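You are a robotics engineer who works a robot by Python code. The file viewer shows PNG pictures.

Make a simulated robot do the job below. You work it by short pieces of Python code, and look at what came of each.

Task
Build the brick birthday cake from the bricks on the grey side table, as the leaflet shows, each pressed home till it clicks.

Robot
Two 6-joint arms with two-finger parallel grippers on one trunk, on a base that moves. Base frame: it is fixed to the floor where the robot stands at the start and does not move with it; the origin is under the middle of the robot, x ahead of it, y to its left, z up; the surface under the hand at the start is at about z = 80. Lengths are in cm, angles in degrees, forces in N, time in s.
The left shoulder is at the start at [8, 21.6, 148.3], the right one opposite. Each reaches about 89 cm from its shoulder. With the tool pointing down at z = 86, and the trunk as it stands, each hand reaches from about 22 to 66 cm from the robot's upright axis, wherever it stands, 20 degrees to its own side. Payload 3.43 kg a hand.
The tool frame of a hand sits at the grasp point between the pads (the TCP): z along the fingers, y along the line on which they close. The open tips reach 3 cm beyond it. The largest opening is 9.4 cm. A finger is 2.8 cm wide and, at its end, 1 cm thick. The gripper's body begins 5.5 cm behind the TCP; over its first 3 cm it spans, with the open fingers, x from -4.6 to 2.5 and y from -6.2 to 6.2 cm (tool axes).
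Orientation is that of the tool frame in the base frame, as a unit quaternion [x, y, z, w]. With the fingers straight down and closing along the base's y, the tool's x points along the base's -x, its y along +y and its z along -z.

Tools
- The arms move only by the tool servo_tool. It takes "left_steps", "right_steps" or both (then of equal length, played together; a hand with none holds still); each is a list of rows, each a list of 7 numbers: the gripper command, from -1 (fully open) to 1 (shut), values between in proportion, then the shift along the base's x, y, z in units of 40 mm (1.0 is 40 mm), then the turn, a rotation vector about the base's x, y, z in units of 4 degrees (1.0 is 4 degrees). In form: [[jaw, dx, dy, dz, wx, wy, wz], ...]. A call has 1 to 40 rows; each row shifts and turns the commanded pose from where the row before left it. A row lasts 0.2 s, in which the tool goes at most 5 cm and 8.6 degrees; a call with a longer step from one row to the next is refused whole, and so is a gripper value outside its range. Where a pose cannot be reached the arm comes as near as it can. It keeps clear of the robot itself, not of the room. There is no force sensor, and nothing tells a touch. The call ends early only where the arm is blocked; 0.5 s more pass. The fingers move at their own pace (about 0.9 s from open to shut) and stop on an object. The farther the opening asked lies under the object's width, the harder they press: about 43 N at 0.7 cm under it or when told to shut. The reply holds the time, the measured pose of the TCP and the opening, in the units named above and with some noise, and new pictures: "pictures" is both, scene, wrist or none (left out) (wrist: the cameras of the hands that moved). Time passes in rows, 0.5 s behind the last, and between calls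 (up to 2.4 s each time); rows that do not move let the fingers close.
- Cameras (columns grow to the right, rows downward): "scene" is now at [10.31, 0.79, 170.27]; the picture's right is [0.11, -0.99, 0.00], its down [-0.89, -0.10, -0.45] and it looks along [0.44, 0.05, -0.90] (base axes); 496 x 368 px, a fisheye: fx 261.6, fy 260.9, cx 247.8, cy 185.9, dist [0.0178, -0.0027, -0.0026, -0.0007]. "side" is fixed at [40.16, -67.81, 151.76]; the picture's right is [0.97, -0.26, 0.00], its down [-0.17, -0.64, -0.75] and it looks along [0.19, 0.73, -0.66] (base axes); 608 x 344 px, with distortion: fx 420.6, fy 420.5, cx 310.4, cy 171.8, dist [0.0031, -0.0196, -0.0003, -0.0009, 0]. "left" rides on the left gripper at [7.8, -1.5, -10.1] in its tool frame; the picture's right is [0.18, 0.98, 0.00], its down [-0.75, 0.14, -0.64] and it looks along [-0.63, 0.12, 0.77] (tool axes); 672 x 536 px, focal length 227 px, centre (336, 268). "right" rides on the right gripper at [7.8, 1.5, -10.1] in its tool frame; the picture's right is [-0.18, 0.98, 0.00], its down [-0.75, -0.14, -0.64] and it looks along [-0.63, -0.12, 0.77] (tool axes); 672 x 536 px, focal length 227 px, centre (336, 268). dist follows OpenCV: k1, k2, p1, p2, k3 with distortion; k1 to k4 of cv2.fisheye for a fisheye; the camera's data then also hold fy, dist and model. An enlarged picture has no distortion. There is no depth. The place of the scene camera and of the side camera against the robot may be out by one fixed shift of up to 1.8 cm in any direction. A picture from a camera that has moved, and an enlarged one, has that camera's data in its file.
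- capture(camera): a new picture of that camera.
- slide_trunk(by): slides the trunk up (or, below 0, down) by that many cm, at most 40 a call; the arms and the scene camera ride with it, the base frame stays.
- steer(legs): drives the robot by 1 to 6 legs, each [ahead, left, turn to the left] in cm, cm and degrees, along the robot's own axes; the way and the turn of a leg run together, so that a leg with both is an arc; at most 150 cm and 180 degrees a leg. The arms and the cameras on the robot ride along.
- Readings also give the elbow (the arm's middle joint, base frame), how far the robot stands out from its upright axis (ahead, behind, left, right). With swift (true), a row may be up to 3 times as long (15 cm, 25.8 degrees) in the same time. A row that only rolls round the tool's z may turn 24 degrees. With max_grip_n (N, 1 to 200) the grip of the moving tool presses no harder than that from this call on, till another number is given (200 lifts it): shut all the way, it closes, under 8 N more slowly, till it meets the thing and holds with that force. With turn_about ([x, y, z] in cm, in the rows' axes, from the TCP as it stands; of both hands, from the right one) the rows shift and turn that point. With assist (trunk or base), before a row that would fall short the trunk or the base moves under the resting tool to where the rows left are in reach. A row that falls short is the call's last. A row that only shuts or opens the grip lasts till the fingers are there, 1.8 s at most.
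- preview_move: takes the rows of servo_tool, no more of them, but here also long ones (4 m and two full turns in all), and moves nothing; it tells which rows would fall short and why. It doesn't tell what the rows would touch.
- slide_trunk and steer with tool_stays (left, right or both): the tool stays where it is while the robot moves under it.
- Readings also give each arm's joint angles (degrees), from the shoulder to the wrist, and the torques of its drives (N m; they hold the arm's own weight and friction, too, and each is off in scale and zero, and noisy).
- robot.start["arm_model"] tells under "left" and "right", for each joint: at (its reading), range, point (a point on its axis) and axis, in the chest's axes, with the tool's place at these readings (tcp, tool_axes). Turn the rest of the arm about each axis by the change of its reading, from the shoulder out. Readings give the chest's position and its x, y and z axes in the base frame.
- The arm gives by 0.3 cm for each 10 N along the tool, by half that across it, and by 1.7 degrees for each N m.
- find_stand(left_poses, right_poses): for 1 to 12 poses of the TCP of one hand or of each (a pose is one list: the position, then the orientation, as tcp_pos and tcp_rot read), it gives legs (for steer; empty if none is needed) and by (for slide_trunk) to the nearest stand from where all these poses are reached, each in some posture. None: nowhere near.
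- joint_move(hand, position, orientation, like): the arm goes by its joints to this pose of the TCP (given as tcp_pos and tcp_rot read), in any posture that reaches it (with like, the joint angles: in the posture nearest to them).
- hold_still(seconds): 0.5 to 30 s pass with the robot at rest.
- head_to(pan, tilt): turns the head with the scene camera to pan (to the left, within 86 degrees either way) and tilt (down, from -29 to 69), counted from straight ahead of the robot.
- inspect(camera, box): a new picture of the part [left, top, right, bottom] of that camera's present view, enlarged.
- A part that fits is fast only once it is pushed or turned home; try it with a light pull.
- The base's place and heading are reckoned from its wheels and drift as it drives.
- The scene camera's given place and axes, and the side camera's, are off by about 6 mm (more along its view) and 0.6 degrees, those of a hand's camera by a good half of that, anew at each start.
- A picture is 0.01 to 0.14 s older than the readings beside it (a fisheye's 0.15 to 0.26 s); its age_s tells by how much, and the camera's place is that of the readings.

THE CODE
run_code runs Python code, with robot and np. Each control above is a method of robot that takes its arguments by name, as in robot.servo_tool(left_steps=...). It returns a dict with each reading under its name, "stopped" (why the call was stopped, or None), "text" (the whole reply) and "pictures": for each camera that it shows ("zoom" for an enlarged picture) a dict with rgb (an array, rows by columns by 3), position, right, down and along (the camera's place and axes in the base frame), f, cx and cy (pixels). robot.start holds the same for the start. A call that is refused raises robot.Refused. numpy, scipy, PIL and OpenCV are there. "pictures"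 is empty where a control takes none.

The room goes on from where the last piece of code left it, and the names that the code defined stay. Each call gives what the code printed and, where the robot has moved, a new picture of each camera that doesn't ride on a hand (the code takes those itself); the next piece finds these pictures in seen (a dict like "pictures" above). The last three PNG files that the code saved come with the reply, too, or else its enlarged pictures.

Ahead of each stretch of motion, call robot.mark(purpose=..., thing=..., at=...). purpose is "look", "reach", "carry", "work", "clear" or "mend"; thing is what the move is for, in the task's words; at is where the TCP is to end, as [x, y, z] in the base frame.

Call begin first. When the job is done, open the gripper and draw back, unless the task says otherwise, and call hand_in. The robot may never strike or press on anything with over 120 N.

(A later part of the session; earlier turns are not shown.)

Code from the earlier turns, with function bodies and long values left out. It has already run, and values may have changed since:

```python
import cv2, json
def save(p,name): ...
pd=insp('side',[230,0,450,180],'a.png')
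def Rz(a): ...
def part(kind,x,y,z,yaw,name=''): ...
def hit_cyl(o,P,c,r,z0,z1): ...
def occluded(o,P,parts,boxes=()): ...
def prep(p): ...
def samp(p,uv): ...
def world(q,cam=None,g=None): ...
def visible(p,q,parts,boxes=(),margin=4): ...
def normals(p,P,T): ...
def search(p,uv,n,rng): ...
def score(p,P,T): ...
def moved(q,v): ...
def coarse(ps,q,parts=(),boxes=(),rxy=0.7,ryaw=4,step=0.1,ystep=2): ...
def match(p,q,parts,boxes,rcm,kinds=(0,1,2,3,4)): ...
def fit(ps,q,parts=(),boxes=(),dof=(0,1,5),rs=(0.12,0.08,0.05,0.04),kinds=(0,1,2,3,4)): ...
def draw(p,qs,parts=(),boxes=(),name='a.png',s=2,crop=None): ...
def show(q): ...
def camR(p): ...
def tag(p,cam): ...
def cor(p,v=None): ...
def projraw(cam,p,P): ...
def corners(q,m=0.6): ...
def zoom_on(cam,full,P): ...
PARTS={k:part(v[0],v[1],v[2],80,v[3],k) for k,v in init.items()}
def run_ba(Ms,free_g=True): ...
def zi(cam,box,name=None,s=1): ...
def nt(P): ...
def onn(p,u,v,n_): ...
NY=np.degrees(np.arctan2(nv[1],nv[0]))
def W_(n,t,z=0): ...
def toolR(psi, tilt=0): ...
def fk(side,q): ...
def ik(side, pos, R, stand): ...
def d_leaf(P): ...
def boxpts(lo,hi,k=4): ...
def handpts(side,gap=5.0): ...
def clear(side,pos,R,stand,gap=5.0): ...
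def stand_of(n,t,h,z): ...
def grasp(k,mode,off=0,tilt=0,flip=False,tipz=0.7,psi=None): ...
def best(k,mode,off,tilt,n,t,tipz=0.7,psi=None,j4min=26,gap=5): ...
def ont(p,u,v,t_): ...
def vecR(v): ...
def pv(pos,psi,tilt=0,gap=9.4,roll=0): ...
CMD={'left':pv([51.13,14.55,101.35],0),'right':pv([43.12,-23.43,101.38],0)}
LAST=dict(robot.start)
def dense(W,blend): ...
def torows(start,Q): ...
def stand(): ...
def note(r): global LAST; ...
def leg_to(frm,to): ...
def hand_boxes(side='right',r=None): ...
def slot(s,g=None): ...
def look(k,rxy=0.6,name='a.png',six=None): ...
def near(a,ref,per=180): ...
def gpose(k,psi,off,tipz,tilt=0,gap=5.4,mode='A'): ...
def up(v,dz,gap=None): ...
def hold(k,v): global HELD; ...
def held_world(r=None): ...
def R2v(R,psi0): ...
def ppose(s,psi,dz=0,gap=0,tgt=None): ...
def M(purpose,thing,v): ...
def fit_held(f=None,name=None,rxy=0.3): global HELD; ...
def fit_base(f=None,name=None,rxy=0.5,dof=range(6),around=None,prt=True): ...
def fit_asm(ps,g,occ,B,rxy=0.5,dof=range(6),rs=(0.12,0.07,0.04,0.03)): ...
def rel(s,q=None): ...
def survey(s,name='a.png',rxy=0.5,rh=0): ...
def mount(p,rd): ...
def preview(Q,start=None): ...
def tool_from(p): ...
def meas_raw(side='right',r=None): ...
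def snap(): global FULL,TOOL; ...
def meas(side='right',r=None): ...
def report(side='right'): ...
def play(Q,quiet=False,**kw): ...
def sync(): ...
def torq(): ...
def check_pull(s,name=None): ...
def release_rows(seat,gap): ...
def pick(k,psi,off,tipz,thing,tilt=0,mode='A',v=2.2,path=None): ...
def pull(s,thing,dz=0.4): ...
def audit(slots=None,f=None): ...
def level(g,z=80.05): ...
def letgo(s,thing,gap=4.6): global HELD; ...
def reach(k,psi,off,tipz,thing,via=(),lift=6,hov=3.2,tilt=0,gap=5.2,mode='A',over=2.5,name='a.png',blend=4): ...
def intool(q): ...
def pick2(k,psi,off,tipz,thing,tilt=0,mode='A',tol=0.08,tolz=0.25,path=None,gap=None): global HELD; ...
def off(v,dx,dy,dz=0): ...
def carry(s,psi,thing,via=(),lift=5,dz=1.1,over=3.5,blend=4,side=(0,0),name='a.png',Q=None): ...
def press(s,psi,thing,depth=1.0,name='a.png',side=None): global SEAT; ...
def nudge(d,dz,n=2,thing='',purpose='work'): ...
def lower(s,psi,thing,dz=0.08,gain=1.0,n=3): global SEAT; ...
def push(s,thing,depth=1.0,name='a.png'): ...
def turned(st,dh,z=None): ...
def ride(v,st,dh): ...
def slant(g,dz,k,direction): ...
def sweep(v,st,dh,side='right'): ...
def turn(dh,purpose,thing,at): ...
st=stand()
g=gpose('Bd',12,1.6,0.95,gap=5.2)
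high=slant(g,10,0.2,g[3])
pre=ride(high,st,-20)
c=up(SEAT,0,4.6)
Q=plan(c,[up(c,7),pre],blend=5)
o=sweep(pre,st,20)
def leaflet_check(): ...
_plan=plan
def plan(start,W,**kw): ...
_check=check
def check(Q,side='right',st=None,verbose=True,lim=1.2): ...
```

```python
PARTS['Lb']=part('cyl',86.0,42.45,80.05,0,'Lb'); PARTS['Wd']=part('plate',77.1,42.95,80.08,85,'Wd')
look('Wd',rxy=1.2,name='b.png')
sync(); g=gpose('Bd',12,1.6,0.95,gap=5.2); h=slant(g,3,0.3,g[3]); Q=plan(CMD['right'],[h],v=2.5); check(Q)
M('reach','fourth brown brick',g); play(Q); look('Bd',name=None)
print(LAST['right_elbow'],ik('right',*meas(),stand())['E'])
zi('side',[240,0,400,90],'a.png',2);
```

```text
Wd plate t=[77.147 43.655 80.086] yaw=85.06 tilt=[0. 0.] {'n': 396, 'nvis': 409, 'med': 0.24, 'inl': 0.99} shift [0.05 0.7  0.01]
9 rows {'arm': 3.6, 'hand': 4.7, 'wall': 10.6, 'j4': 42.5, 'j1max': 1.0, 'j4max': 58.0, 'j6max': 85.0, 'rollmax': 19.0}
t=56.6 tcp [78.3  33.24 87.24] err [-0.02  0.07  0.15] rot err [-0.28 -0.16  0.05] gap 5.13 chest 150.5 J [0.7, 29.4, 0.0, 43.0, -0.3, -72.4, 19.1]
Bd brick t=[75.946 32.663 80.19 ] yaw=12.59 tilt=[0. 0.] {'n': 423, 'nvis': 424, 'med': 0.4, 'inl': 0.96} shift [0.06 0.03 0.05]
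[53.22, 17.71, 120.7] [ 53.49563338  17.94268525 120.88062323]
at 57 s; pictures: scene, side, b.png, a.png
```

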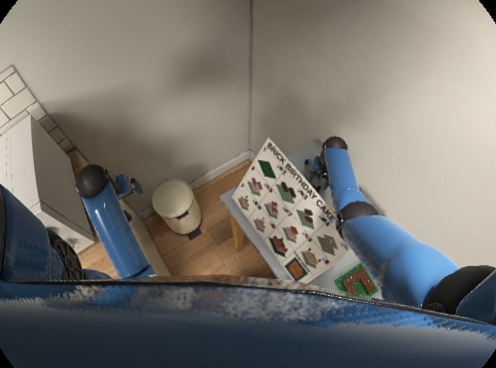

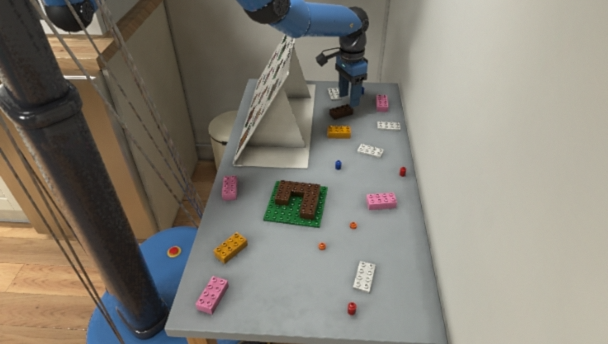

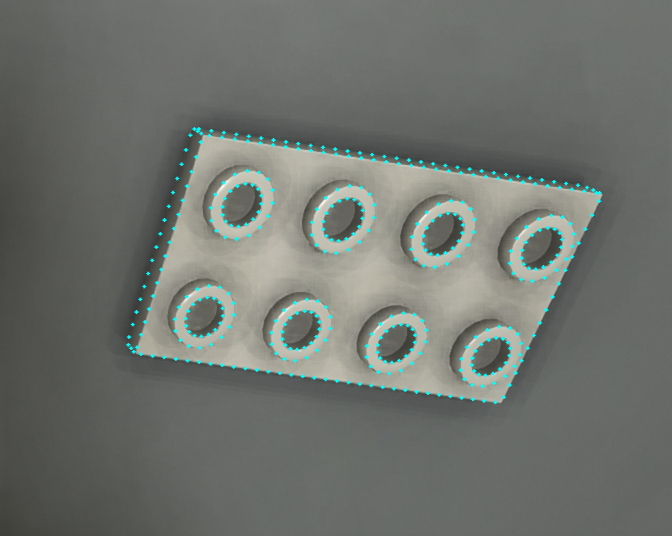

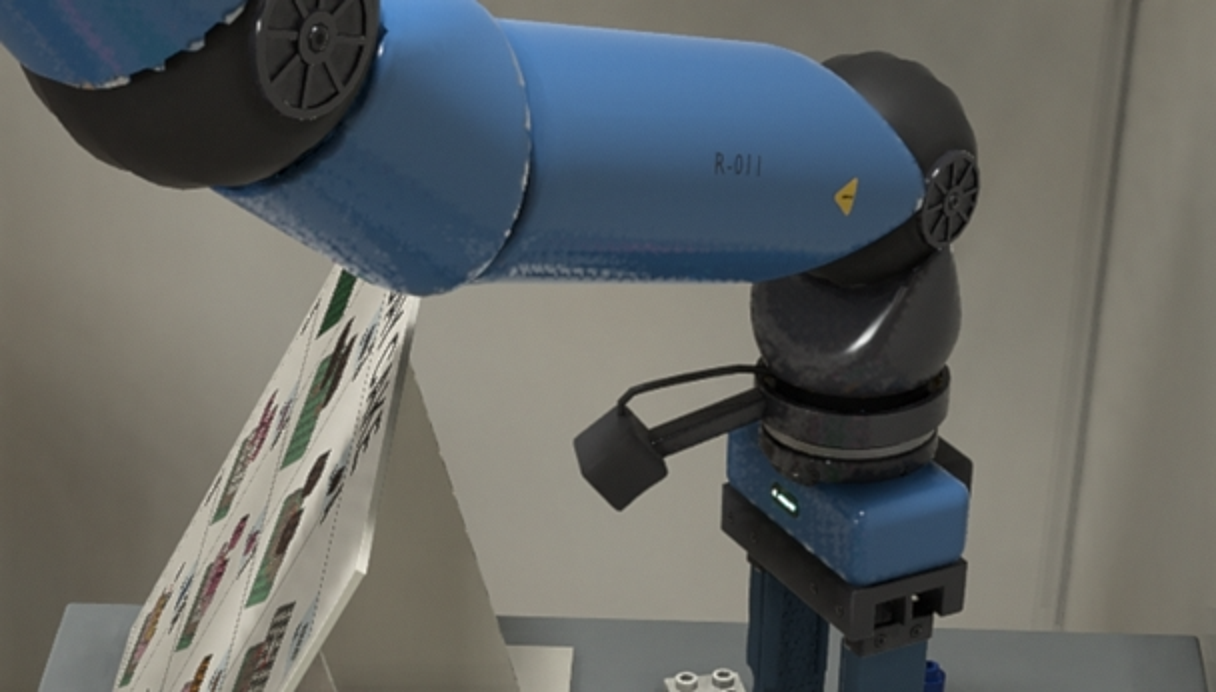

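```python
def slantpath(g): return plan(CMD['right'],[slant(g,1.0,0.15,g[3]),g],v=1.5,blend=1)
pick2('Bd',12,1.6,0.95,'fourth brown brick',path=slantpath); leaflet_check()
```

```text
9 rows {'arm': 3.1, 'hand': 3.9, 'wall': 11.8, 'j4': 31.0, 'j1max': 0.0, 'j4max': 42.0, 'j6max': 72.0, 'rollmax': 19.0}
t=58.2 tcp [77.38 32.99 83.79] err [-0.13 -0.02 -0.35] rot err [0.21 0.24 0.06] gap 5.13 chest 150.5 J [0.6, 32.9, 0.0, 30.2, 0.2, -63.1, 19.0]
Bd brick t=[75.811 32.593 79.94 ] yaw=12.65 tilt=[0. 0.] {'n': 417, 'nvis': 424, 'med': 0.43, 'inl': 0.93} shift [-0.13 -0.07 -0.25]
left to go (tool axes) [ 0.015 -0.042 -0.103]
t=58.9 tcp [77.37 33.   83.84] err [-0.14 -0.02 -0.3 ] rot err [0.19 0.25 0.06] gap 3.02 chest 150.5 J [0.6, 32.8, 0.0, 30.5, 0.2, -63.3, 19.0]
held [1.654 0.023 3.89 ] z axis [ 0.08 -0.5 ] yaw -0.22 {'n': 382, 'nvis': 388, 'med': 0.31, 'inl': 0.95}
leaflet shift px [(0, 0, 0.94), (0, 0, 1.0), (-1, 2, 0.64)]
at 59 s; pictures: scene, side, a.png
```

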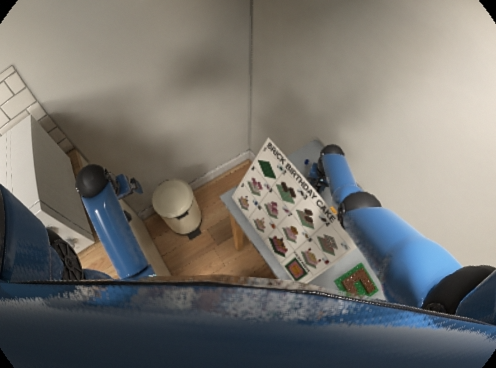

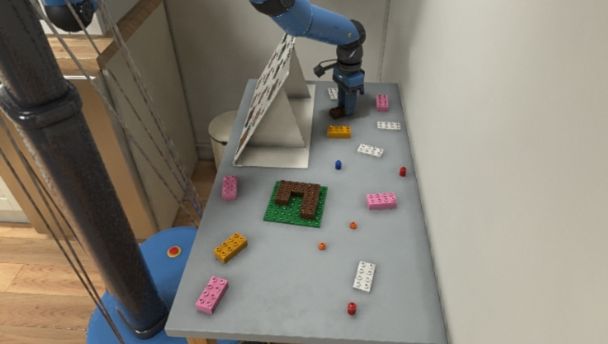

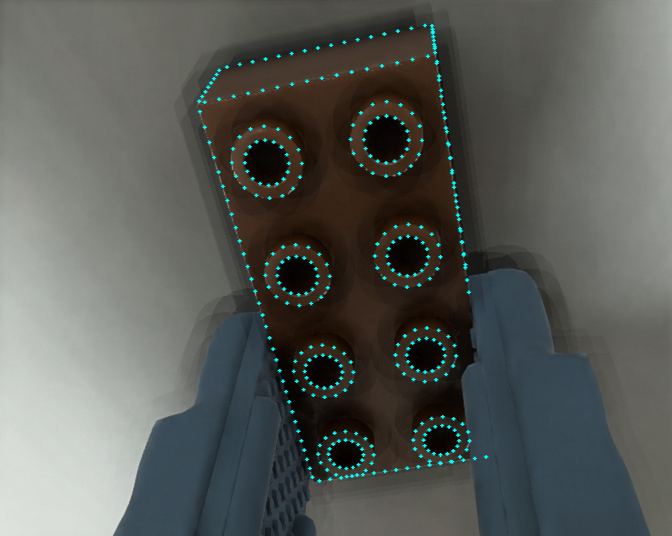

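```python
st=stand(); c=CMD['right']; high=slant(c,9.5,0.2,c[3]); Q=plan(c,[slant(c,2.5,0.3,c[3]),high],blend=2); check(Q); o=sweep(high,st,-20.3); assert min(o.values())>2
M('carry','fourth brown brick',high); play(Q,quiet=True)
turn(-20.3,'carry','fourth brown brick',ppose('B3',-25,0))
h=off(ppose('B3',-25,1.5),-0.45,-0.45); Q=plan(CMD['right'],[up(h,4.5),h],blend=2.5)
carry('B3',-25,'fourth brown brick',Q=Q)
```

```text
9 rows {'arm': 3.3, 'hand': 4.5, 'wall': 10.7, 'j4': 35.4, 'j1max': 1.0, 'j4max': 59.0, 'j6max': 86.0, 'rollmax': 19.0}
sweep {'arm': 5.2, 'hand': 4.6, 'wall': 3.6}
t=61.7 tcp [79.79 10.63 93.52] err [-0.14 -0.07 -0.12] rot err [0.34 0.03 0.08] gap 3.02 chest 150.51 J [1.4, 27.0, 0.0, 59.1, 0.3, -86.1, 18.3]
stand [ 17.27  20.61  11.82 150.51] [10. 25.  0.] 30.0 None
23 rows {'arm': 5.8, 'hand': 2.8, 'wall': 4.4, 'j4': 62.2, 'j1max': 23.0, 'j4max': 106.0, 'j6max': 93.0, 'rollmax': 20.0}
t=64.6 tcp [52.55 -3.79 86.06] err [-0.07 -0.01 -0.02] rot err [0.39 0.18 0.35] gap 3.02 chest 150.46 J [24.2, -17.1, 0.0, 98.7, -0.1, -82.0, 12.2]
held [1.65  0.018 3.882] z axis [ 0.18 -0.34] yaw -0.2 {'n': 380, 'nvis': 388, 'med': 0.37, 'inl': 0.92}
G base t=[54.596 -0.715 80.119] yaw=-24.60 tilt=[-0.07  0.19] {'n': 2037, 'med': 0.44, 'inl': 0.88} shift [ 0.1  -0.09  0.07]
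rel to B3 dx,dy,dz [-0.651 -0.448  1.427] yaw 0.24 lean [ 0.37 -0.26]
at 65 s; pictures: scene, side, a.png
```

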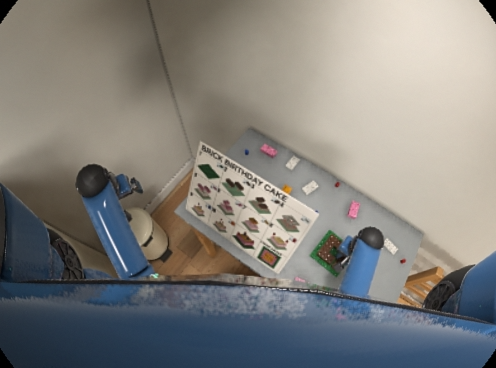

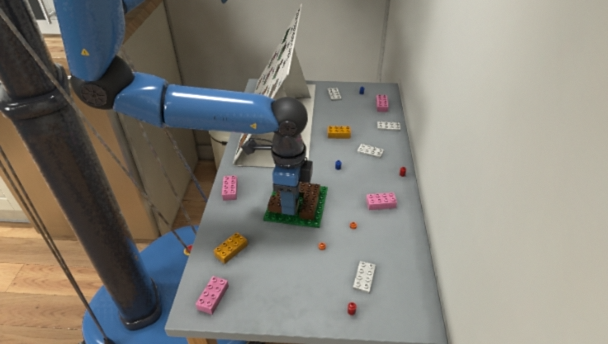

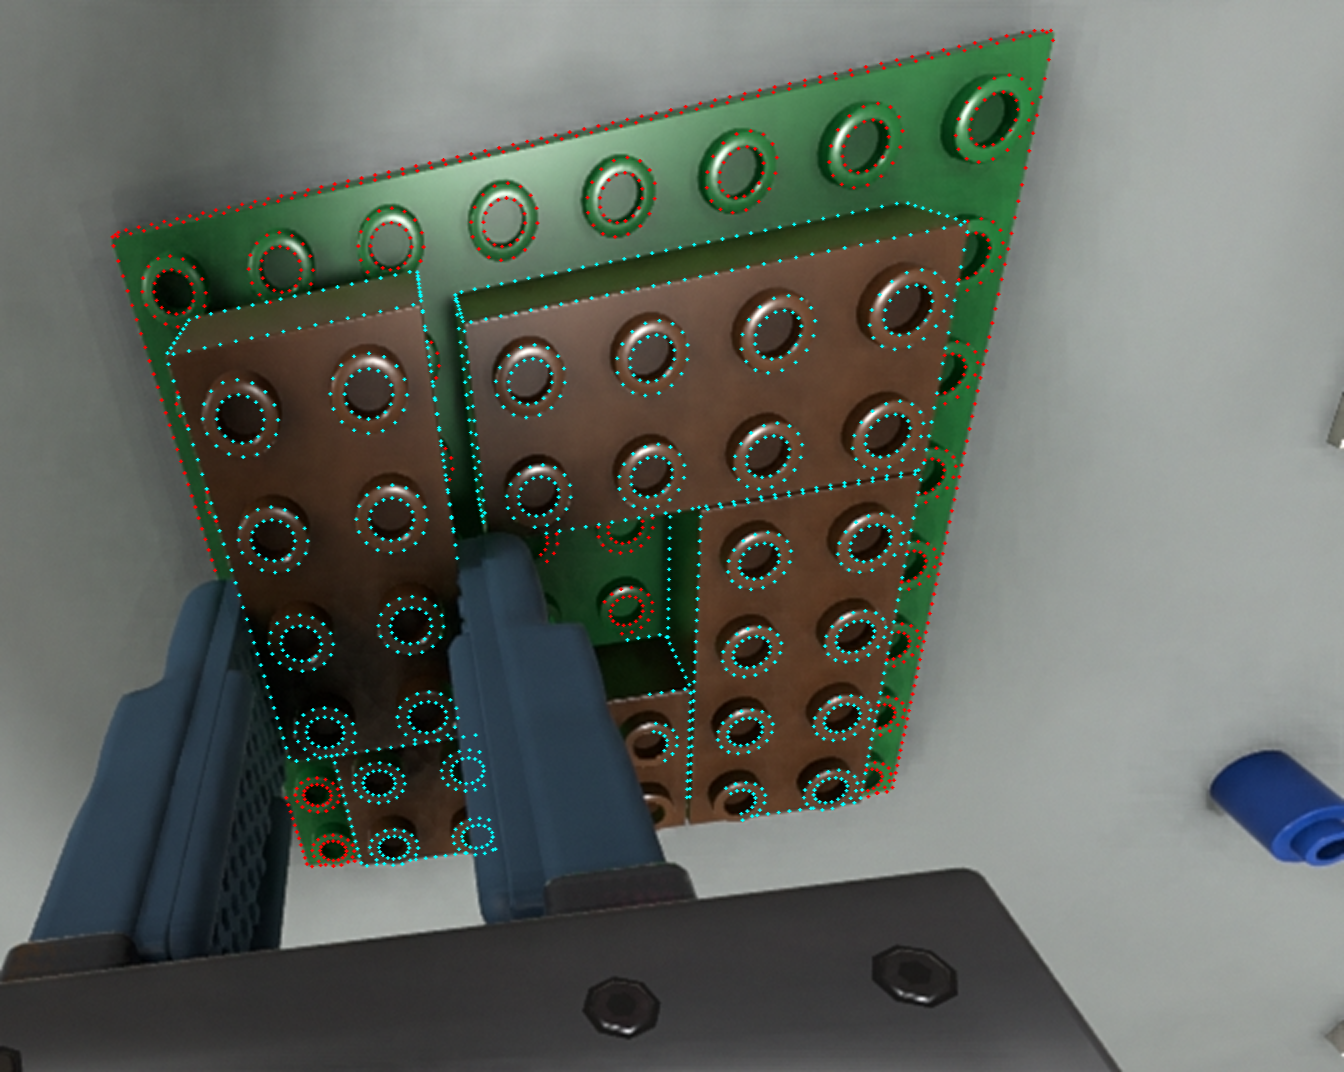

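```python
def corner(s,psi,thing,into,dz=0.08):
    global SEAT
    sync(); SEAT=ppose(s,psi,0.0); z=CMD['right'][2]-SEAT[2]; a1=off(up(SEAT,max(z-0.12,0.55)),*into); SEAT=off(SEAT,into[0]*0.4,into[1]*0.4)
    Q=np.vstack([plan(CMD['right'],[a1],n=2),plan(a1,[up(SEAT,dz)],n=4 if z>1 else 3)]); check(Q)
    M('work',thing,SEAT); play(Q); print('torques',torq()); return survey(s,rxy=0.3,rh=0.1,name=None)
def finish(s,thing,d,depth=1.0):
    if d[2]<0.37:
        d=push(s,thing,depth)
        if abs(d[2])<0.08: return pull(s,thing)
    print('NOT IN')
d=corner('B3',-25,'fourth brown brick',(0.06,0.06)); finish('B3','fourth brown brick',d);
```

```text
11 rows {'arm': 12.0, 'hand': 10.8, 'wall': 24.4, 'j4': 95.1, 'j1max': 23.0, 'j4max': 98.0, 'j6max': 82.0, 'rollmax': 14.0}
t=65.9 tcp [53.44 -3.45 85.08] err [0.09 0.18 0.35] rot err [ 0.07  0.05 -0.24] gap 3.02 chest 150.36 J [23.0, -15.6, 0.0, 95.5, -0.5, -80.0, 13.9]
torques [ 0.54  2.27  0.09  4.58  0.05 -0.12 -0.05]
held [1.645 0.011 3.888] z axis [ 0.23 -0.23] yaw -0.22 {'n': 375, 'nvis': 388, 'med': 0.31, 'inl': 0.94}
G base t=[54.723 -0.551 80.219] yaw=-24.95 tilt=[-0.06  0.09] {'n': 1956, 'med': 0.46, 'inl': 0.89} shift [0.13 0.16 0.1 ]
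rel to B3 dx,dy,dz [0.004 0.013 0.331] yaw 0.13 lean [-0.03  0.15]
t=67.0 tcp [53.27 -3.55 84.57] err [-0.07  0.07  0.92] rot err [ 0.14 -0.03 -0.29] gap 3.02 chest 150.43 J [23.2, -15.1, 0.0, 94.3, -0.3, -79.5, 13.7]
torques [ 0.36 -0.67  0.08  0.44  0.18  0.32 -0.08]
held [1.642 0.004 3.887] z axis [ 0.24 -0.13] yaw -0.17 {'n': 374, 'nvis': 381, 'med': 0.33, 'inl': 0.93}
G base t=[54.574 -0.648 80.043] yaw=-25.01 tilt=[-0.15  0.17] {'n': 1889, 'med': 0.43, 'inl': 0.89} shift [-0.15 -0.1  -0.18]
rel to B3 dx,dy,dz [ 0.005  0.002 -0.   ] yaw 0.09 lean [0.04 0.12]
t=68.1 tcp [53.22 -3.65 85.2 ] err [-0.13 -0.02  0.16] rot err [-0.17 -0.01 -0.29] gap 3.02 chest 150.46 J [23.1, -15.8, 0.0, 96.0, -0.6, -80.4, 13.9]
torques [ 0.47  4.98  0.3   6.72  0.07  0.03 -0.05]
held [1.643 0.005 3.886] z axis [ 0.23 -0.13] yaw -0.15 {'n': 374, 'nvis': 381, 'med': 0.35, 'inl': 0.93}
G base t=[54.519 -0.766 80.659] yaw=-25.02 tilt=[-0.09  0.51] {'n': 1927, 'med': 0.45, 'inl': 0.9} shift [-0.   -0.    0.01]
rel to B3 dx,dy,dz [0.005 0.001 0.   ] yaw 0.08 lean [0.03 0.09]
at 68 s; pictures: scene, side, a.png
```

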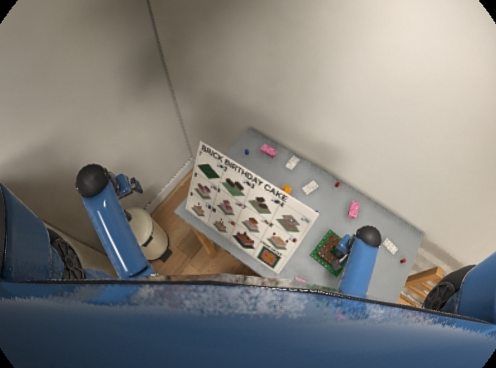

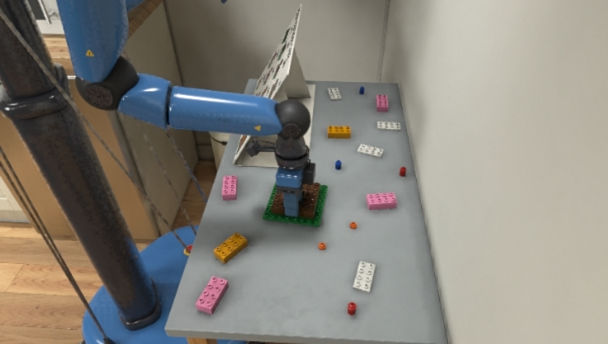

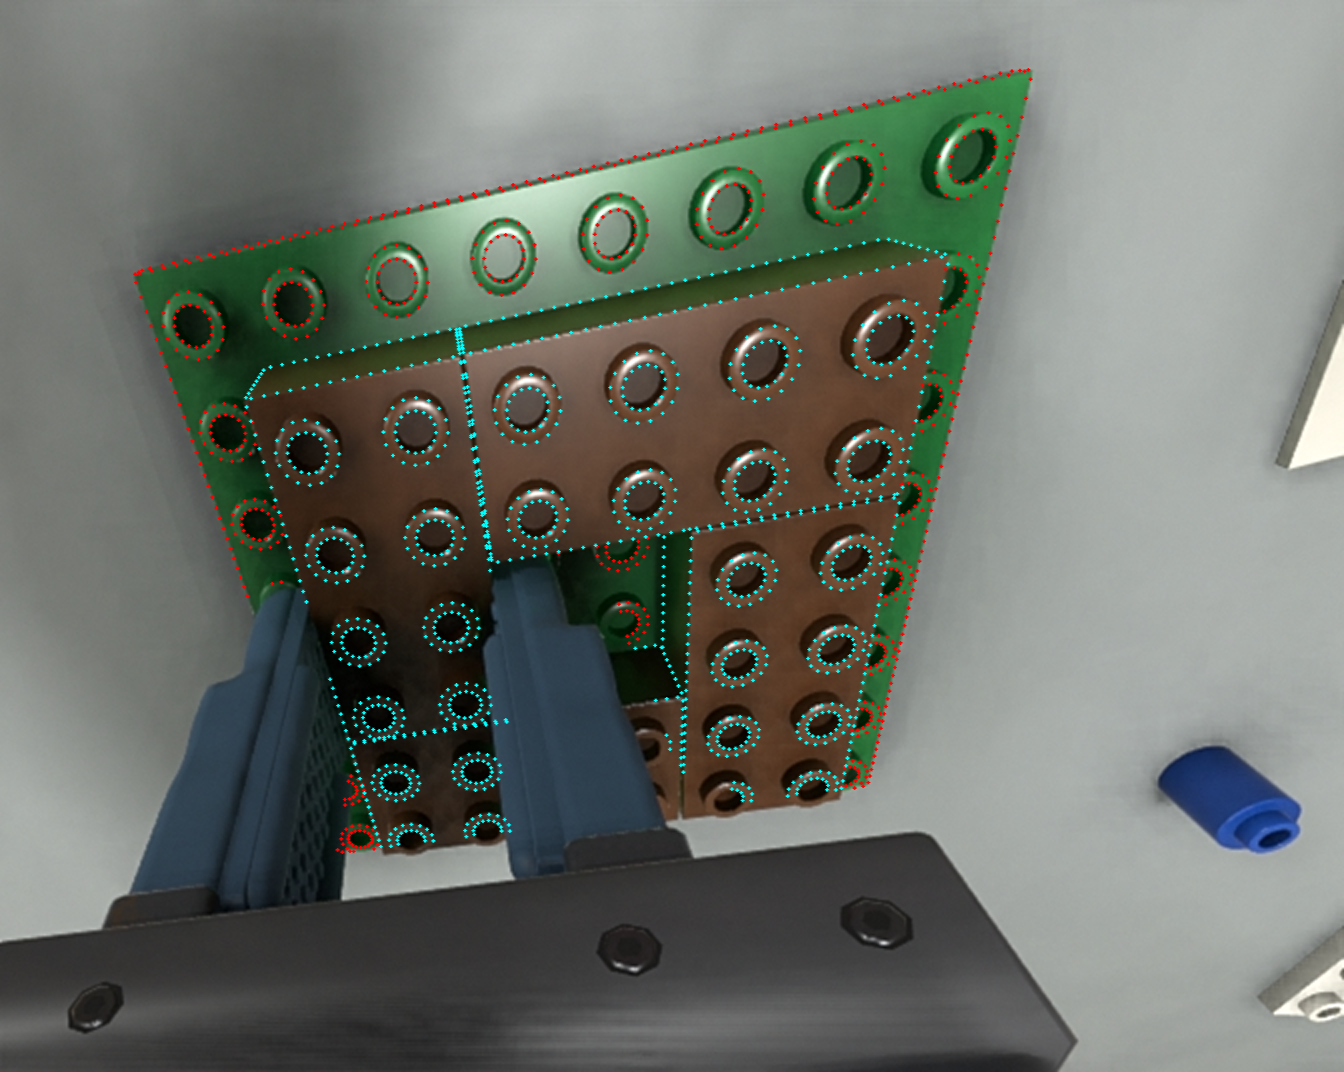

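```python
st=stand()
for k,psi,o in [('Wd',85,-1.6),('Wd',85,1.6),('Wc',-20,-1.6),('Wb',-38,-1.6),('Wb',-38,1.6)]:
    g=gpose(k,psi,o,0.1,gap=5.0); out=[]
    for dh in (np.arange(26,40,1.) if k!='Wb' else (0,2,4,6,8)):
        cs=[clear('right',slant(g,dz,0.5,55+NY)[:3],vecR(g),turned(st,dh),5.0) for dz in(0,1,2,4)]
        if cs[0]: out.append('%d: j4 %.0f %s h%.1f w%.1f'%(dh,cs[0]['j4'],'/'.join('%.1f'%c['arm'] if c else 'X' for c in cs),cs[0]['hand'],cs[0]['wall']))
    print(k,o,*out[:6],sep='\n   ')
for s,psi,o in [('W2',-115,-1.6),('W2',65,1.6),('W4',65,-1.6),('W1',-25,1.6),('W3',-25,-1.6)]:
    p=slot(s)['t']+Rz(psi)@np.array([o,0,3.1]); cs=[clear('right',p+[0,0,dz],toolR(psi),st,4.6) for dz in (0,3,6)]; print(s,psi,np.round(PARTS['G']['R'].T@(p-PARTS['G']['t']),1),[(round(c['arm'],1),round(c['hand'],1)) for c in cs],round(cs[0]['roll']))
```

```text
Wd
   -1.6
   33: j4 18 2.7/2.8/3.1/4.0 h3.1 w15.9
   34: j4 24 2.1/2.4/2.8/3.7 h3.1 w15.9
   35: j4 28 1.8/2.1/2.5/3.5 h3.1 w15.9
   36: j4 31 1.4/1.8/2.3/3.3 h3.1 w15.9
   37: j4 33 1.1/1.6/2.0/3.0 h3.1 w15.9
   38: j4 35 0.9/1.3/1.8/2.8 h3.1 w15.9
Wd
   1.6
Wc
   -1.6
   31: j4 21 8.4/7.7/7.5/7.4 h13.9 w2.5
   32: j4 24 7.6/7.2/7.0/7.0 h13.9 w2.5
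   33: j4 27 7.0/6.7/6.6/6.6 h13.9 w2.5
   34: j4 29 6.5/6.3/6.2/6.3 h13.9 w2.5
   35: j4 31 6.1/5.9/5.9/6.0 h13.9 w2.5
   36: j4 33 5.7/5.6/5.6/5.8 h13.9 w2.5
Wb
   -1.6
   0: j4 26 4.6/4.5/4.6/5.1 h9.2 w7.2
   2: j4 32 3.6/3.7/3.9/4.4 h9.2 w7.2
   4: j4 37 2.9/3.1/3.3/3.9 h9.2 w7.2
   6: j4 41 2.3/2.5/2.8/3.4 h9.2 w7.2
   8: j4 44 1.8/2.1/2.3/2.9 h9.2 w7.2
Wb
   1.6
   4: j4 18 7.3/6.6/6.4/6.5 h12.1 w4.2
   6: j4 28 5.6/5.5/5.5/5.8 h12.1 w4.2
   8: j4 33 4.7/4.7/4.8/5.1 h12.1 w4.2
W2 -115 [-3.2 -0.   5.7] [(np.float64(8.4), np.float64(4.3)), (np.float64(8.5), np.float64(3.0)), (np.float64(8.5), np.float64(1.9))] -113
W2 65 [-3.2 -0.   5.7] [(np.float64(8.4), np.float64(7.3)), (np.float64(8.5), np.float64(7.1)), (np.float64(8.5), np.float64(7.1))] 67
W4 65 [ 3.2 -0.   5.7] [(np.float64(10.4), np.float64(10.0)), (np.float64(10.5), np.float64(9.5)), (np.float64(10.5), np.float64(9.0))] 72
W1 -25 [0.  3.2 5.7] [(np.float64(6.1), np.float64(4.5)), (np.float64(6.2), np.float64(4.6)), (np.float64(6.2), np.float64(4.3))] -27
W3 -25 [ 0.  -3.2  5.7] [(np.float64(12.1), np.float64(10.9)), (np.float64(12.2), np.float64(10.7)), (np.float64(12.2), np.float64(10.7))] -13
at 68 s; pictures: none, as the robot has not moved
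```

```python
PARTS['G']=dict(PARTS['G'],t=np.array([54.57,-0.67,80.05]),R=Rz(-25.0))
letgo('B3','fourth brown brick',gap=4.6)
reach('Wa',58,1.6,0.12,'first white plate',gap=4.6,hov=2.5,name=None)
pick2('Wa',58,1.6,0.12,'first white plate',tolz=0.06);
```

```text
29 rows {'arm': 12.0, 'hand': 10.8, 'wall': 8.6, 'j4': 67.3, 'j1max': 46.0, 'j4max': 105.0, 'j6max': 90.0, 'rollmax': 93.0}
t=72.5 tcp [ 63.59 -21.95  85.66] err [-0.02  0.23  0.02] rot err [ 0.41  0.15 -0.37] gap 4.64 chest 150.38 J [46.4, 11.8, 0.0, 67.2, 0.4, -79.3, -92.6]
Wa plate t=[ 62.823 -23.466  80.138] yaw=58.09 tilt=[0. 0.] {'n': 405, 'nvis': 409, 'med': 0.24, 'inl': 1.0} shift [0.05 0.07 0.12]
7 rows {'arm': 20.2, 'hand': 30.0, 'wall': 8.6, 'j4': 60.4, 'j1max': 46.0, 'j4max': 66.0, 'j6max': 79.0, 'rollmax': 92.0}
t=73.5 tcp [ 63.56 -22.37  83.11] err [-0.11 -0.27 -0.15] rot err [-0.06 -0.05 -0.18] gap 4.64 chest 150.38 J [46.6, 13.5, 0.0, 60.2, 0.0, -73.6, -92.7]
Wa plate t=[ 62.782 -23.595  80.026] yaw=58.18 tilt=[0. 0.] {'n': 397, 'nvis': 409, 'med': 0.26, 'inl': 0.99} shift [-0.04 -0.13 -0.11]
left to go (tool axes) [-0.151  0.019 -0.038]
t=74.6 tcp [ 63.62 -22.08  83.25] err [-0.11 -0.12 -0.05] rot err [-0.16 -0.05  0.21] gap 3.07 chest 150.38 J [46.3, 13.4, 0.0, 60.5, 0.0, -73.8, -92.8]
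held [1.638 0.014 3.171] z axis [ 0.03 -0.33] yaw 0.07 {'n': 376, 'nvis': 409, 'med': 0.29, 'inl': 0.94}
at 75 s; pictures: scene, side, a.png
```

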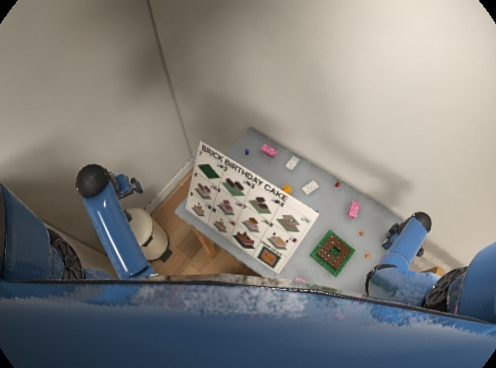

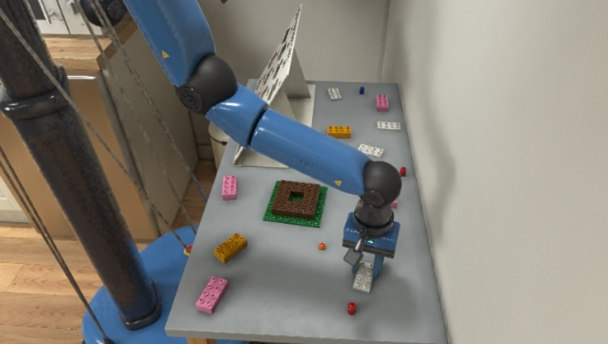

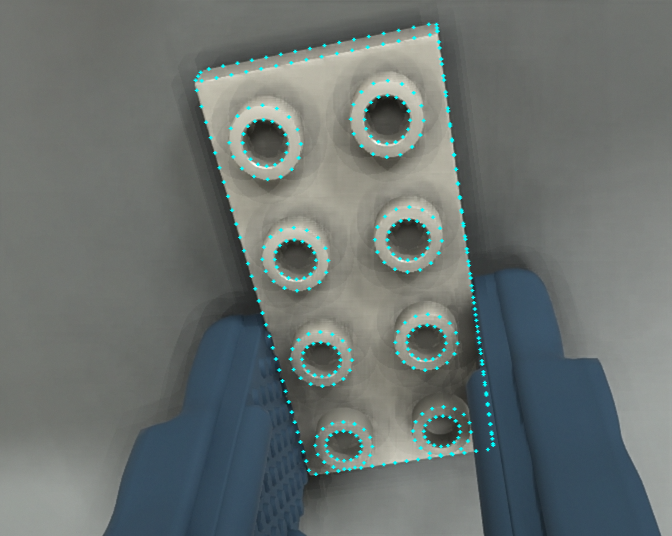

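```python
def carry(s,psi,thing,via=(),lift=6,dz=1.0,over=3.0,blend=4,side=(0,0),name='a.png',Q=None):
    if Q is None:
        h=off(ppose(s,psi,dz),*side); Q=plan(CMD['right'],[up(CMD['right'],lift),*via,up(h,over),h],blend=[blend]*(1+len(via))+[2.0])
    check(Q); M('carry',thing,ppose(s,psi,0)); play(Q); return survey(s,rh=0.3,name=name)
carry('W1',-25,'first white plate',lift=7)
```

```text
29 rows {'arm': 6.0, 'hand': 4.5, 'wall': 8.6, 'j4': 64.3, 'j1max': 46.0, 'j4max': 102.0, 'j6max': 90.0, 'rollmax': 92.0}
t=78.0 tcp [55.83  2.06 86.56] err [-0.13 -0.16 -0.22] rot err [-0.39  0.32  0.31] gap 3.07 chest 150.38 J [9.7, -12.9, 0.0, 96.4, -0.7, -83.9, 26.8]
held [1.641 0.014 3.148] z axis [ 0.07 -0.4 ] yaw 0.01 {'n': 378, 'nvis': 409, 'med': 0.36, 'inl': 0.96}
G base t=[54.475 -0.63  80.068] yaw=-24.93 tilt=[-0.21  0.02] {'n': 2011, 'med': 0.44, 'inl': 0.89} shift [-0.1   0.04  0.02]
rel to W1 dx,dy,dz [ 0.061 -0.222  0.791] yaw 0.29 lean [0.28 0.5 ]
at 78 s; pictures: scene, side, a.png
```

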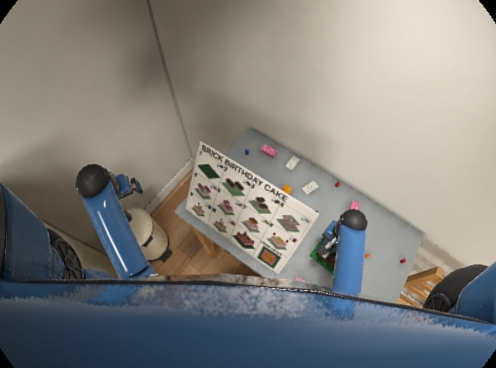

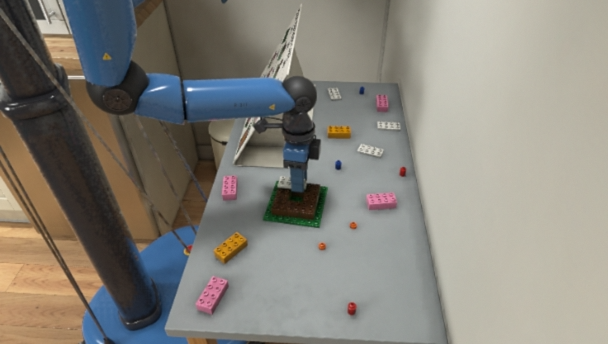

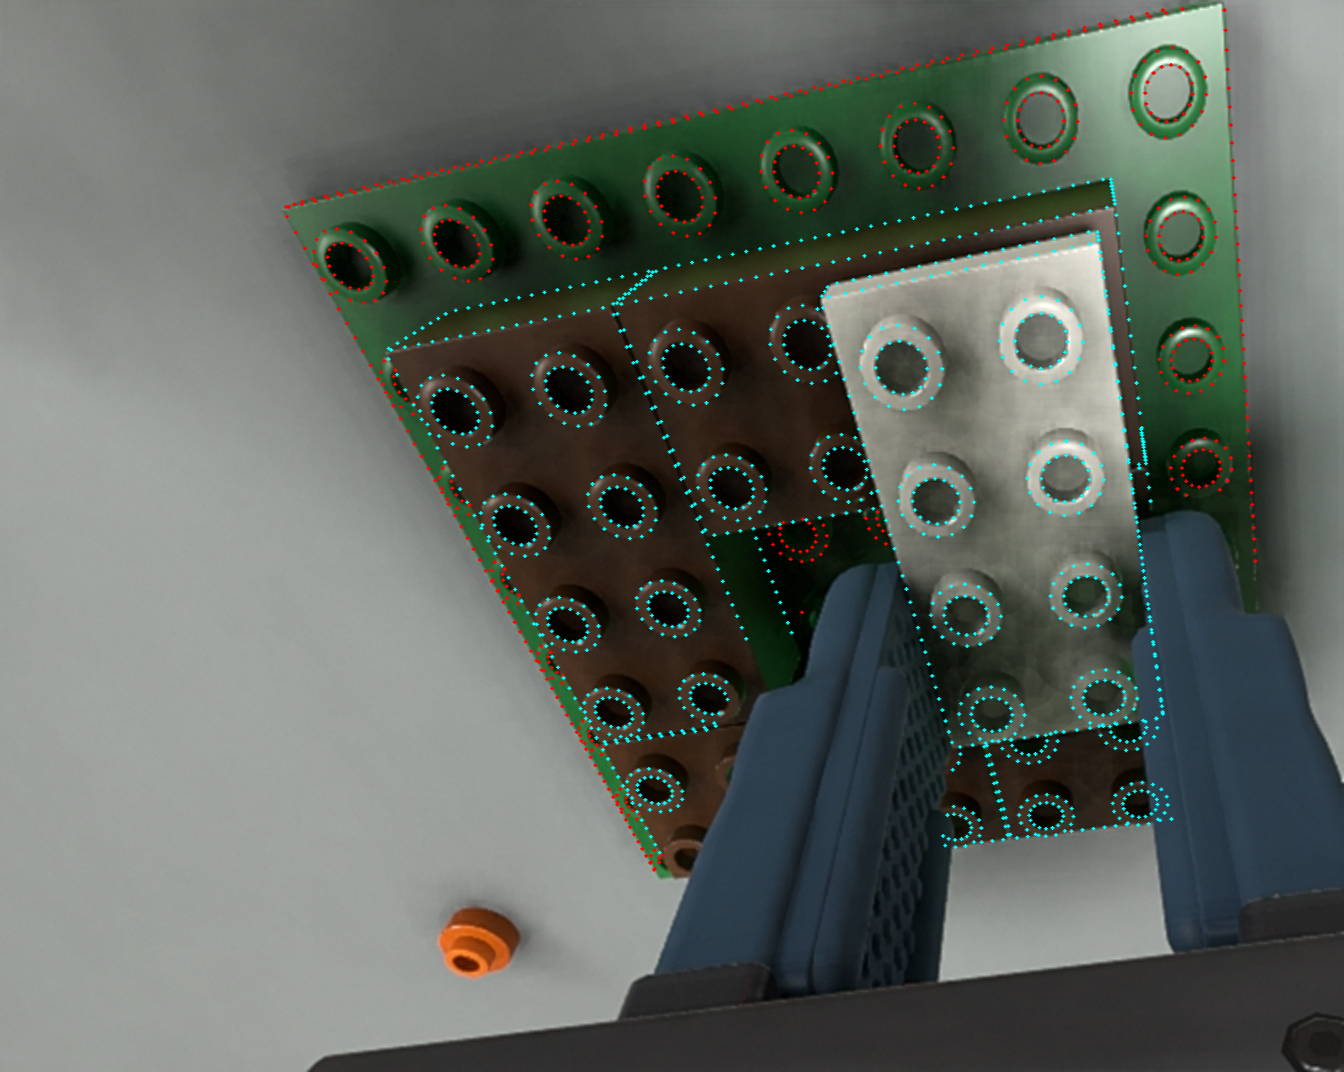

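```python
def lower(s,psi,thing,dz=0.08,gain=1.0,n=3,top=0.6):
    global SEAT
    sync(); SEAT=ppose(s,psi,0.0); c=CMD['right']; SEAT[:2]=c[:2]+gain*(SEAT[:2]-c[:2]); SEAT[3:6]=c[3:6]+gain*(SEAT[3:6]-c[3:6])
    a=up(SEAT,min(c[2]-SEAT[2],top)); M('work',thing,SEAT); play(np.vstack([plan(c,[a],n=2),plan(a,[up(SEAT,dz)],n=n)])); print('torques',torq()); return survey(s,rxy=0.25,rh=0.1,name=None)
d=lower('W1',-25,'first white plate',top=0.7); finish('W1','first white plate',d);
```

```text
t=79.0 tcp [55.93  2.16 86.13] err [ 0.08 -0.1   0.28] rot err [-0.16 -0.04 -0.17] gap 3.07 chest 150.39 J [9.5, -13.0, 0.0, 95.7, -0.5, -82.7, 27.4]
torques [ 1.02  3.35  0.38  5.3  -0.18  0.12 -0.01]
held [1.639 0.014 3.151] z axis [ 0.07 -0.44] yaw 0.02 {'n': 379, 'nvis': 409, 'med': 0.39, 'inl': 0.96}
G base t=[54.571 -0.757 80.024] yaw=-25.10 tilt=[-0.24  0.05] {'n': 2080, 'med': 0.42, 'inl': 0.91} shift [ 0.1  -0.13 -0.04]
rel to W1 dx,dy,dz [-0.022  0.008  0.395] yaw -0.01 lean [-0.07  0.07]
NOT IN
at 79 s; pictures: scene, side, 532_zoom.png, 533_zoom.png, 534_zoom.png
```

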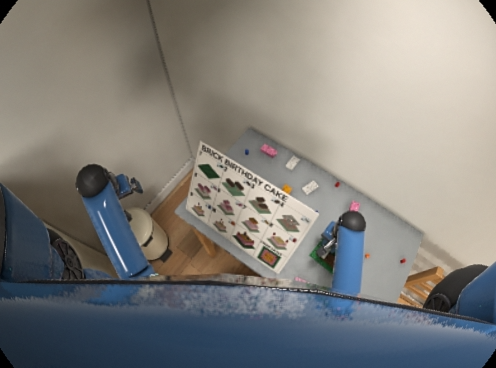

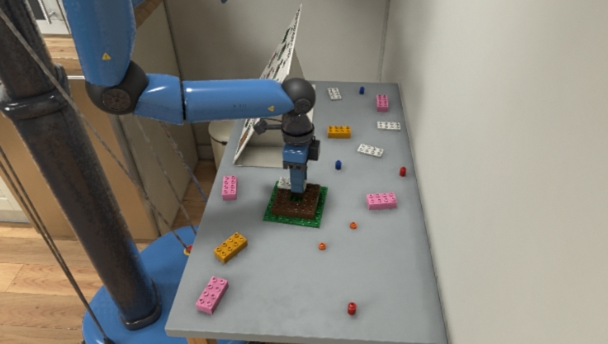

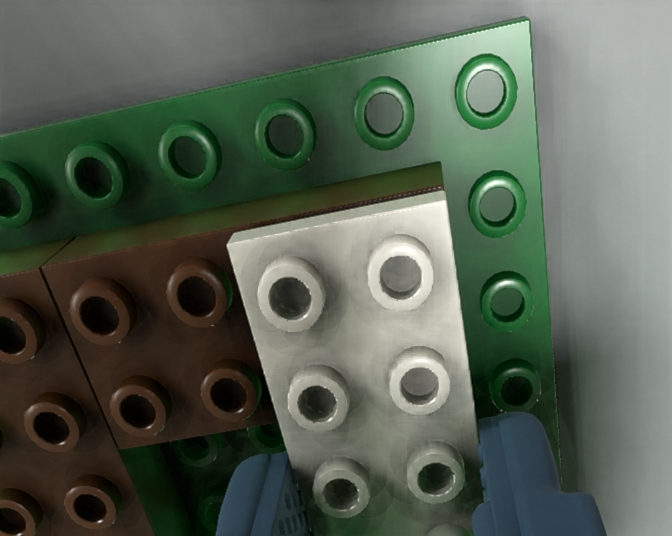

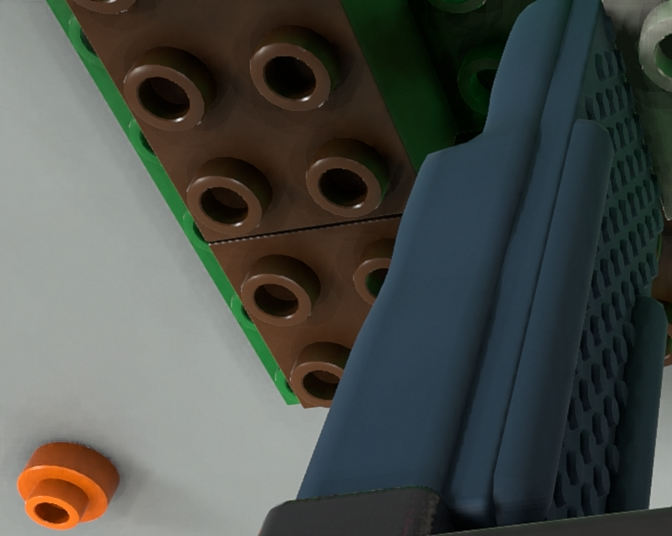

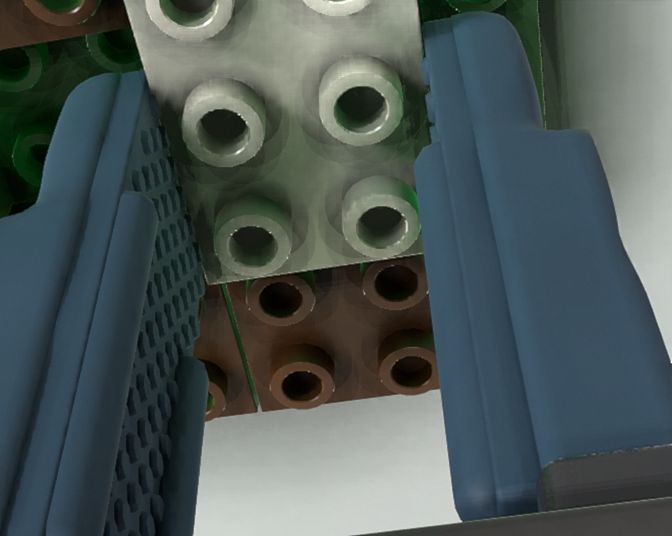

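```python
d=push('W1','first white plate',1.0)
if abs(d[2])<0.12: pull('W1','first white plate')
```

```text
t=80.2 tcp [55.86  2.21 85.88] err [ 0.02 -0.05  1.1 ] rot err [ 0.11 -0.03 -0.06] gap 3.07 chest 150.45 J [9.7, -12.5, 0.0, 94.5, -0.3, -81.9, 27.2]
torques [-0.09  1.73  0.12  1.78  0.39  0.88 -0.04]
held [1.639 0.012 3.139] z axis [-0.14 -0.4 ] yaw 0.03 {'n': 378, 'nvis': 409, 'med': 0.39, 'inl': 0.96}
G base t=[54.488 -0.696 80.132] yaw=-25.09 tilt=[-0.06 -0.01] {'n': 1997, 'med': 0.38, 'inl': 0.93} shift [-0.08  0.06  0.11]
rel to W1 dx,dy,dz [-0.016  0.012  0.045] yaw 0.08 lean [ 0.08 -0.15]
t=81.1 tcp [55.74  2.32 86.36] err [-0.1   0.06  0.18] rot err [ 0.05 -0.24 -0.11] gap 3.07 chest 150.45 J [9.7, -13.3, 0.0, 96.3, -0.3, -82.7, 27.2]
torques [-0.08  5.98  0.37  7.2  -0.02 -0.09  0.01]
held [1.638 0.012 3.14 ] z axis [-0.15 -0.35] yaw 0.05 {'n': 380, 'nvis': 409, 'med': 0.41, 'inl': 0.96}
G base t=[54.385 -0.585 80.61 ] yaw=-25.17 tilt=[-0.2   0.03] {'n': 2071, 'med': 0.38, 'inl': 0.92} shift [ 0.   -0.02 -0.03]
rel to W1 dx,dy,dz [-0.017  0.009  0.04 ] yaw 0.09 lean [ 0.02 -0.11]
at 81 s; pictures: scene, side, a.png
```

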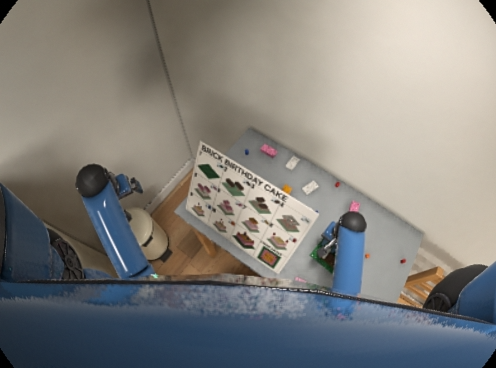

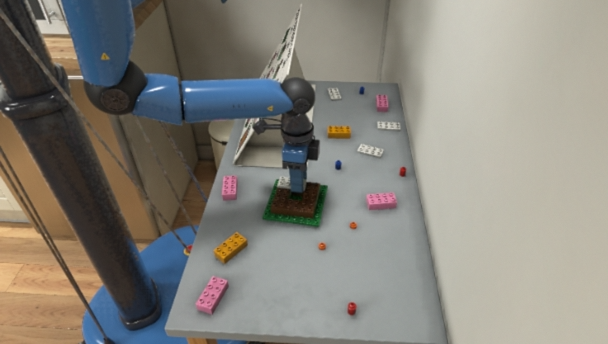

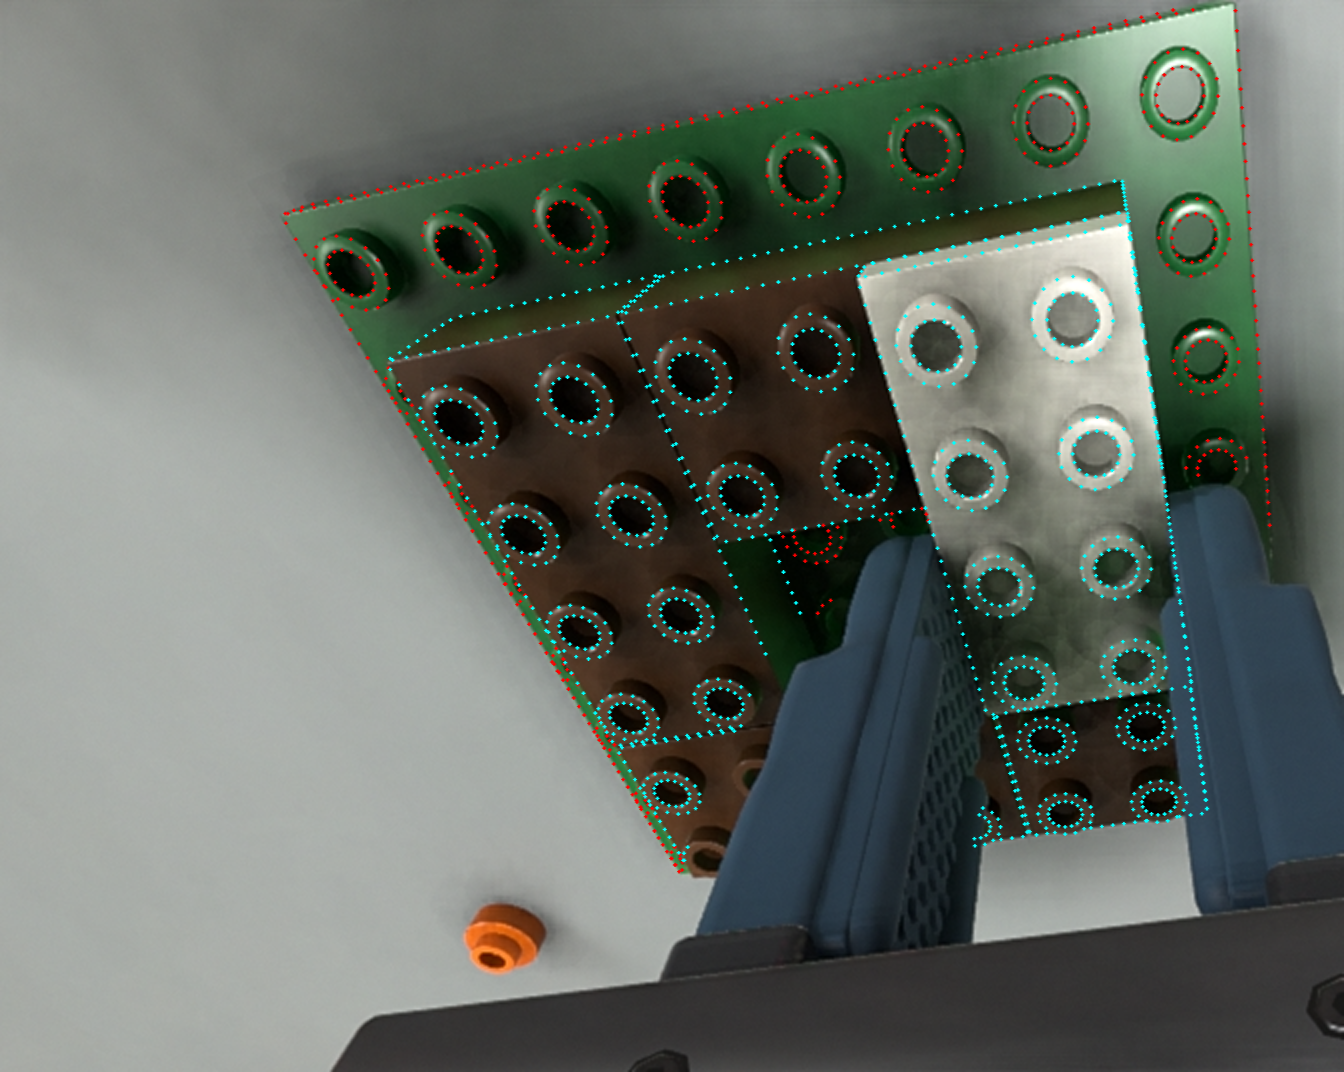

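```python
PARTS['G']=dict(PARTS['G'],t=np.array([54.5,-0.66,80.05]),R=Rz(-25.1))
g=gpose('Wb',-38,-1.6,0.12,gap=4.6); h=up(g,2.5); c=up(SEAT,0,4.6); via=[pv(W_(62,23,90.5),-31,0,4.6)]
check(plan(c,[up(c,4),*via,up(h,2.5),h],blend=4))
letgo('W1','first white plate',gap=4.6)
reach('Wb',-38,-1.6,0.12,'second white plate',via=via,lift=4,gap=4.6,hov=2.5,name=None)
pick2('Wb',-38,-1.6,0.12,'second white plate',tolz=0.07);
```

```text
21 rows {'arm': 3.0, 'hand': 1.9, 'wall': 7.2, 'j4': 41.7, 'j1max': 10.0, 'j4max': 101.0, 'j6max': 91.0, 'rollmax': 53.0}
21 rows {'arm': 3.0, 'hand': 1.9, 'wall': 7.2, 'j4': 41.8, 'j1max': 10.0, 'j4max': 101.0, 'j6max': 91.0, 'rollmax': 53.0}
t=84.7 tcp [76.84 14.09 85.87] err [-0.05 -0.06  0.24] rot err [ 0.3  -0.18 -0.14] gap 4.59 chest 150.46 J [-3.1, 27.9, 0.0, 42.9, 0.2, -70.6, 52.9]
Wb plate t=[78.031 13.218 80.197] yaw=-37.86 tilt=[0. 0.] {'n': 398, 'nvis': 406, 'med': 0.34, 'inl': 0.97} shift [-0.13  0.05  0.18]
7 rows {'arm': 3.4, 'hand': 9.2, 'wall': 7.2, 'j4': 29.0, 'j1max': 3.0, 'j4max': 42.0, 'j6max': 70.0, 'rollmax': 53.0}
t=85.7 tcp [76.88 14.24 83.23] err [ 0.12  0.04 -0.09] rot err [-0.41  0.17 -0.19] gap 4.59 chest 150.38 J [-3.5, 34.0, 0.0, 26.8, -0.4, -60.9, 53.6]
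Wb plate t=[78.006 13.166 80.074] yaw=-37.93 tilt=[0. 0.] {'n': 400, 'nvis': 403, 'med': 0.31, 'inl': 0.98} shift [-0.03 -0.05 -0.12]
left to go (tool axes) [ 0.056 -0.156  0.032]
t=86.8 tcp [76.81 14.3  83.39] err [0.04 0.1  0.07] rot err [-0.43  0.13 -0.21] gap 3.06 chest 150.44 J [-3.6, 33.8, 0.0, 27.2, -0.4, -61.1, 53.6]
held [-1.577 -0.014  3.212] z axis [-0.15 -0.25] yaw 0.66 {'n': 333, 'nvis': 400, 'med': 0.25, 'inl': 0.93}
at 87 s; pictures: scene, side, a.png
```

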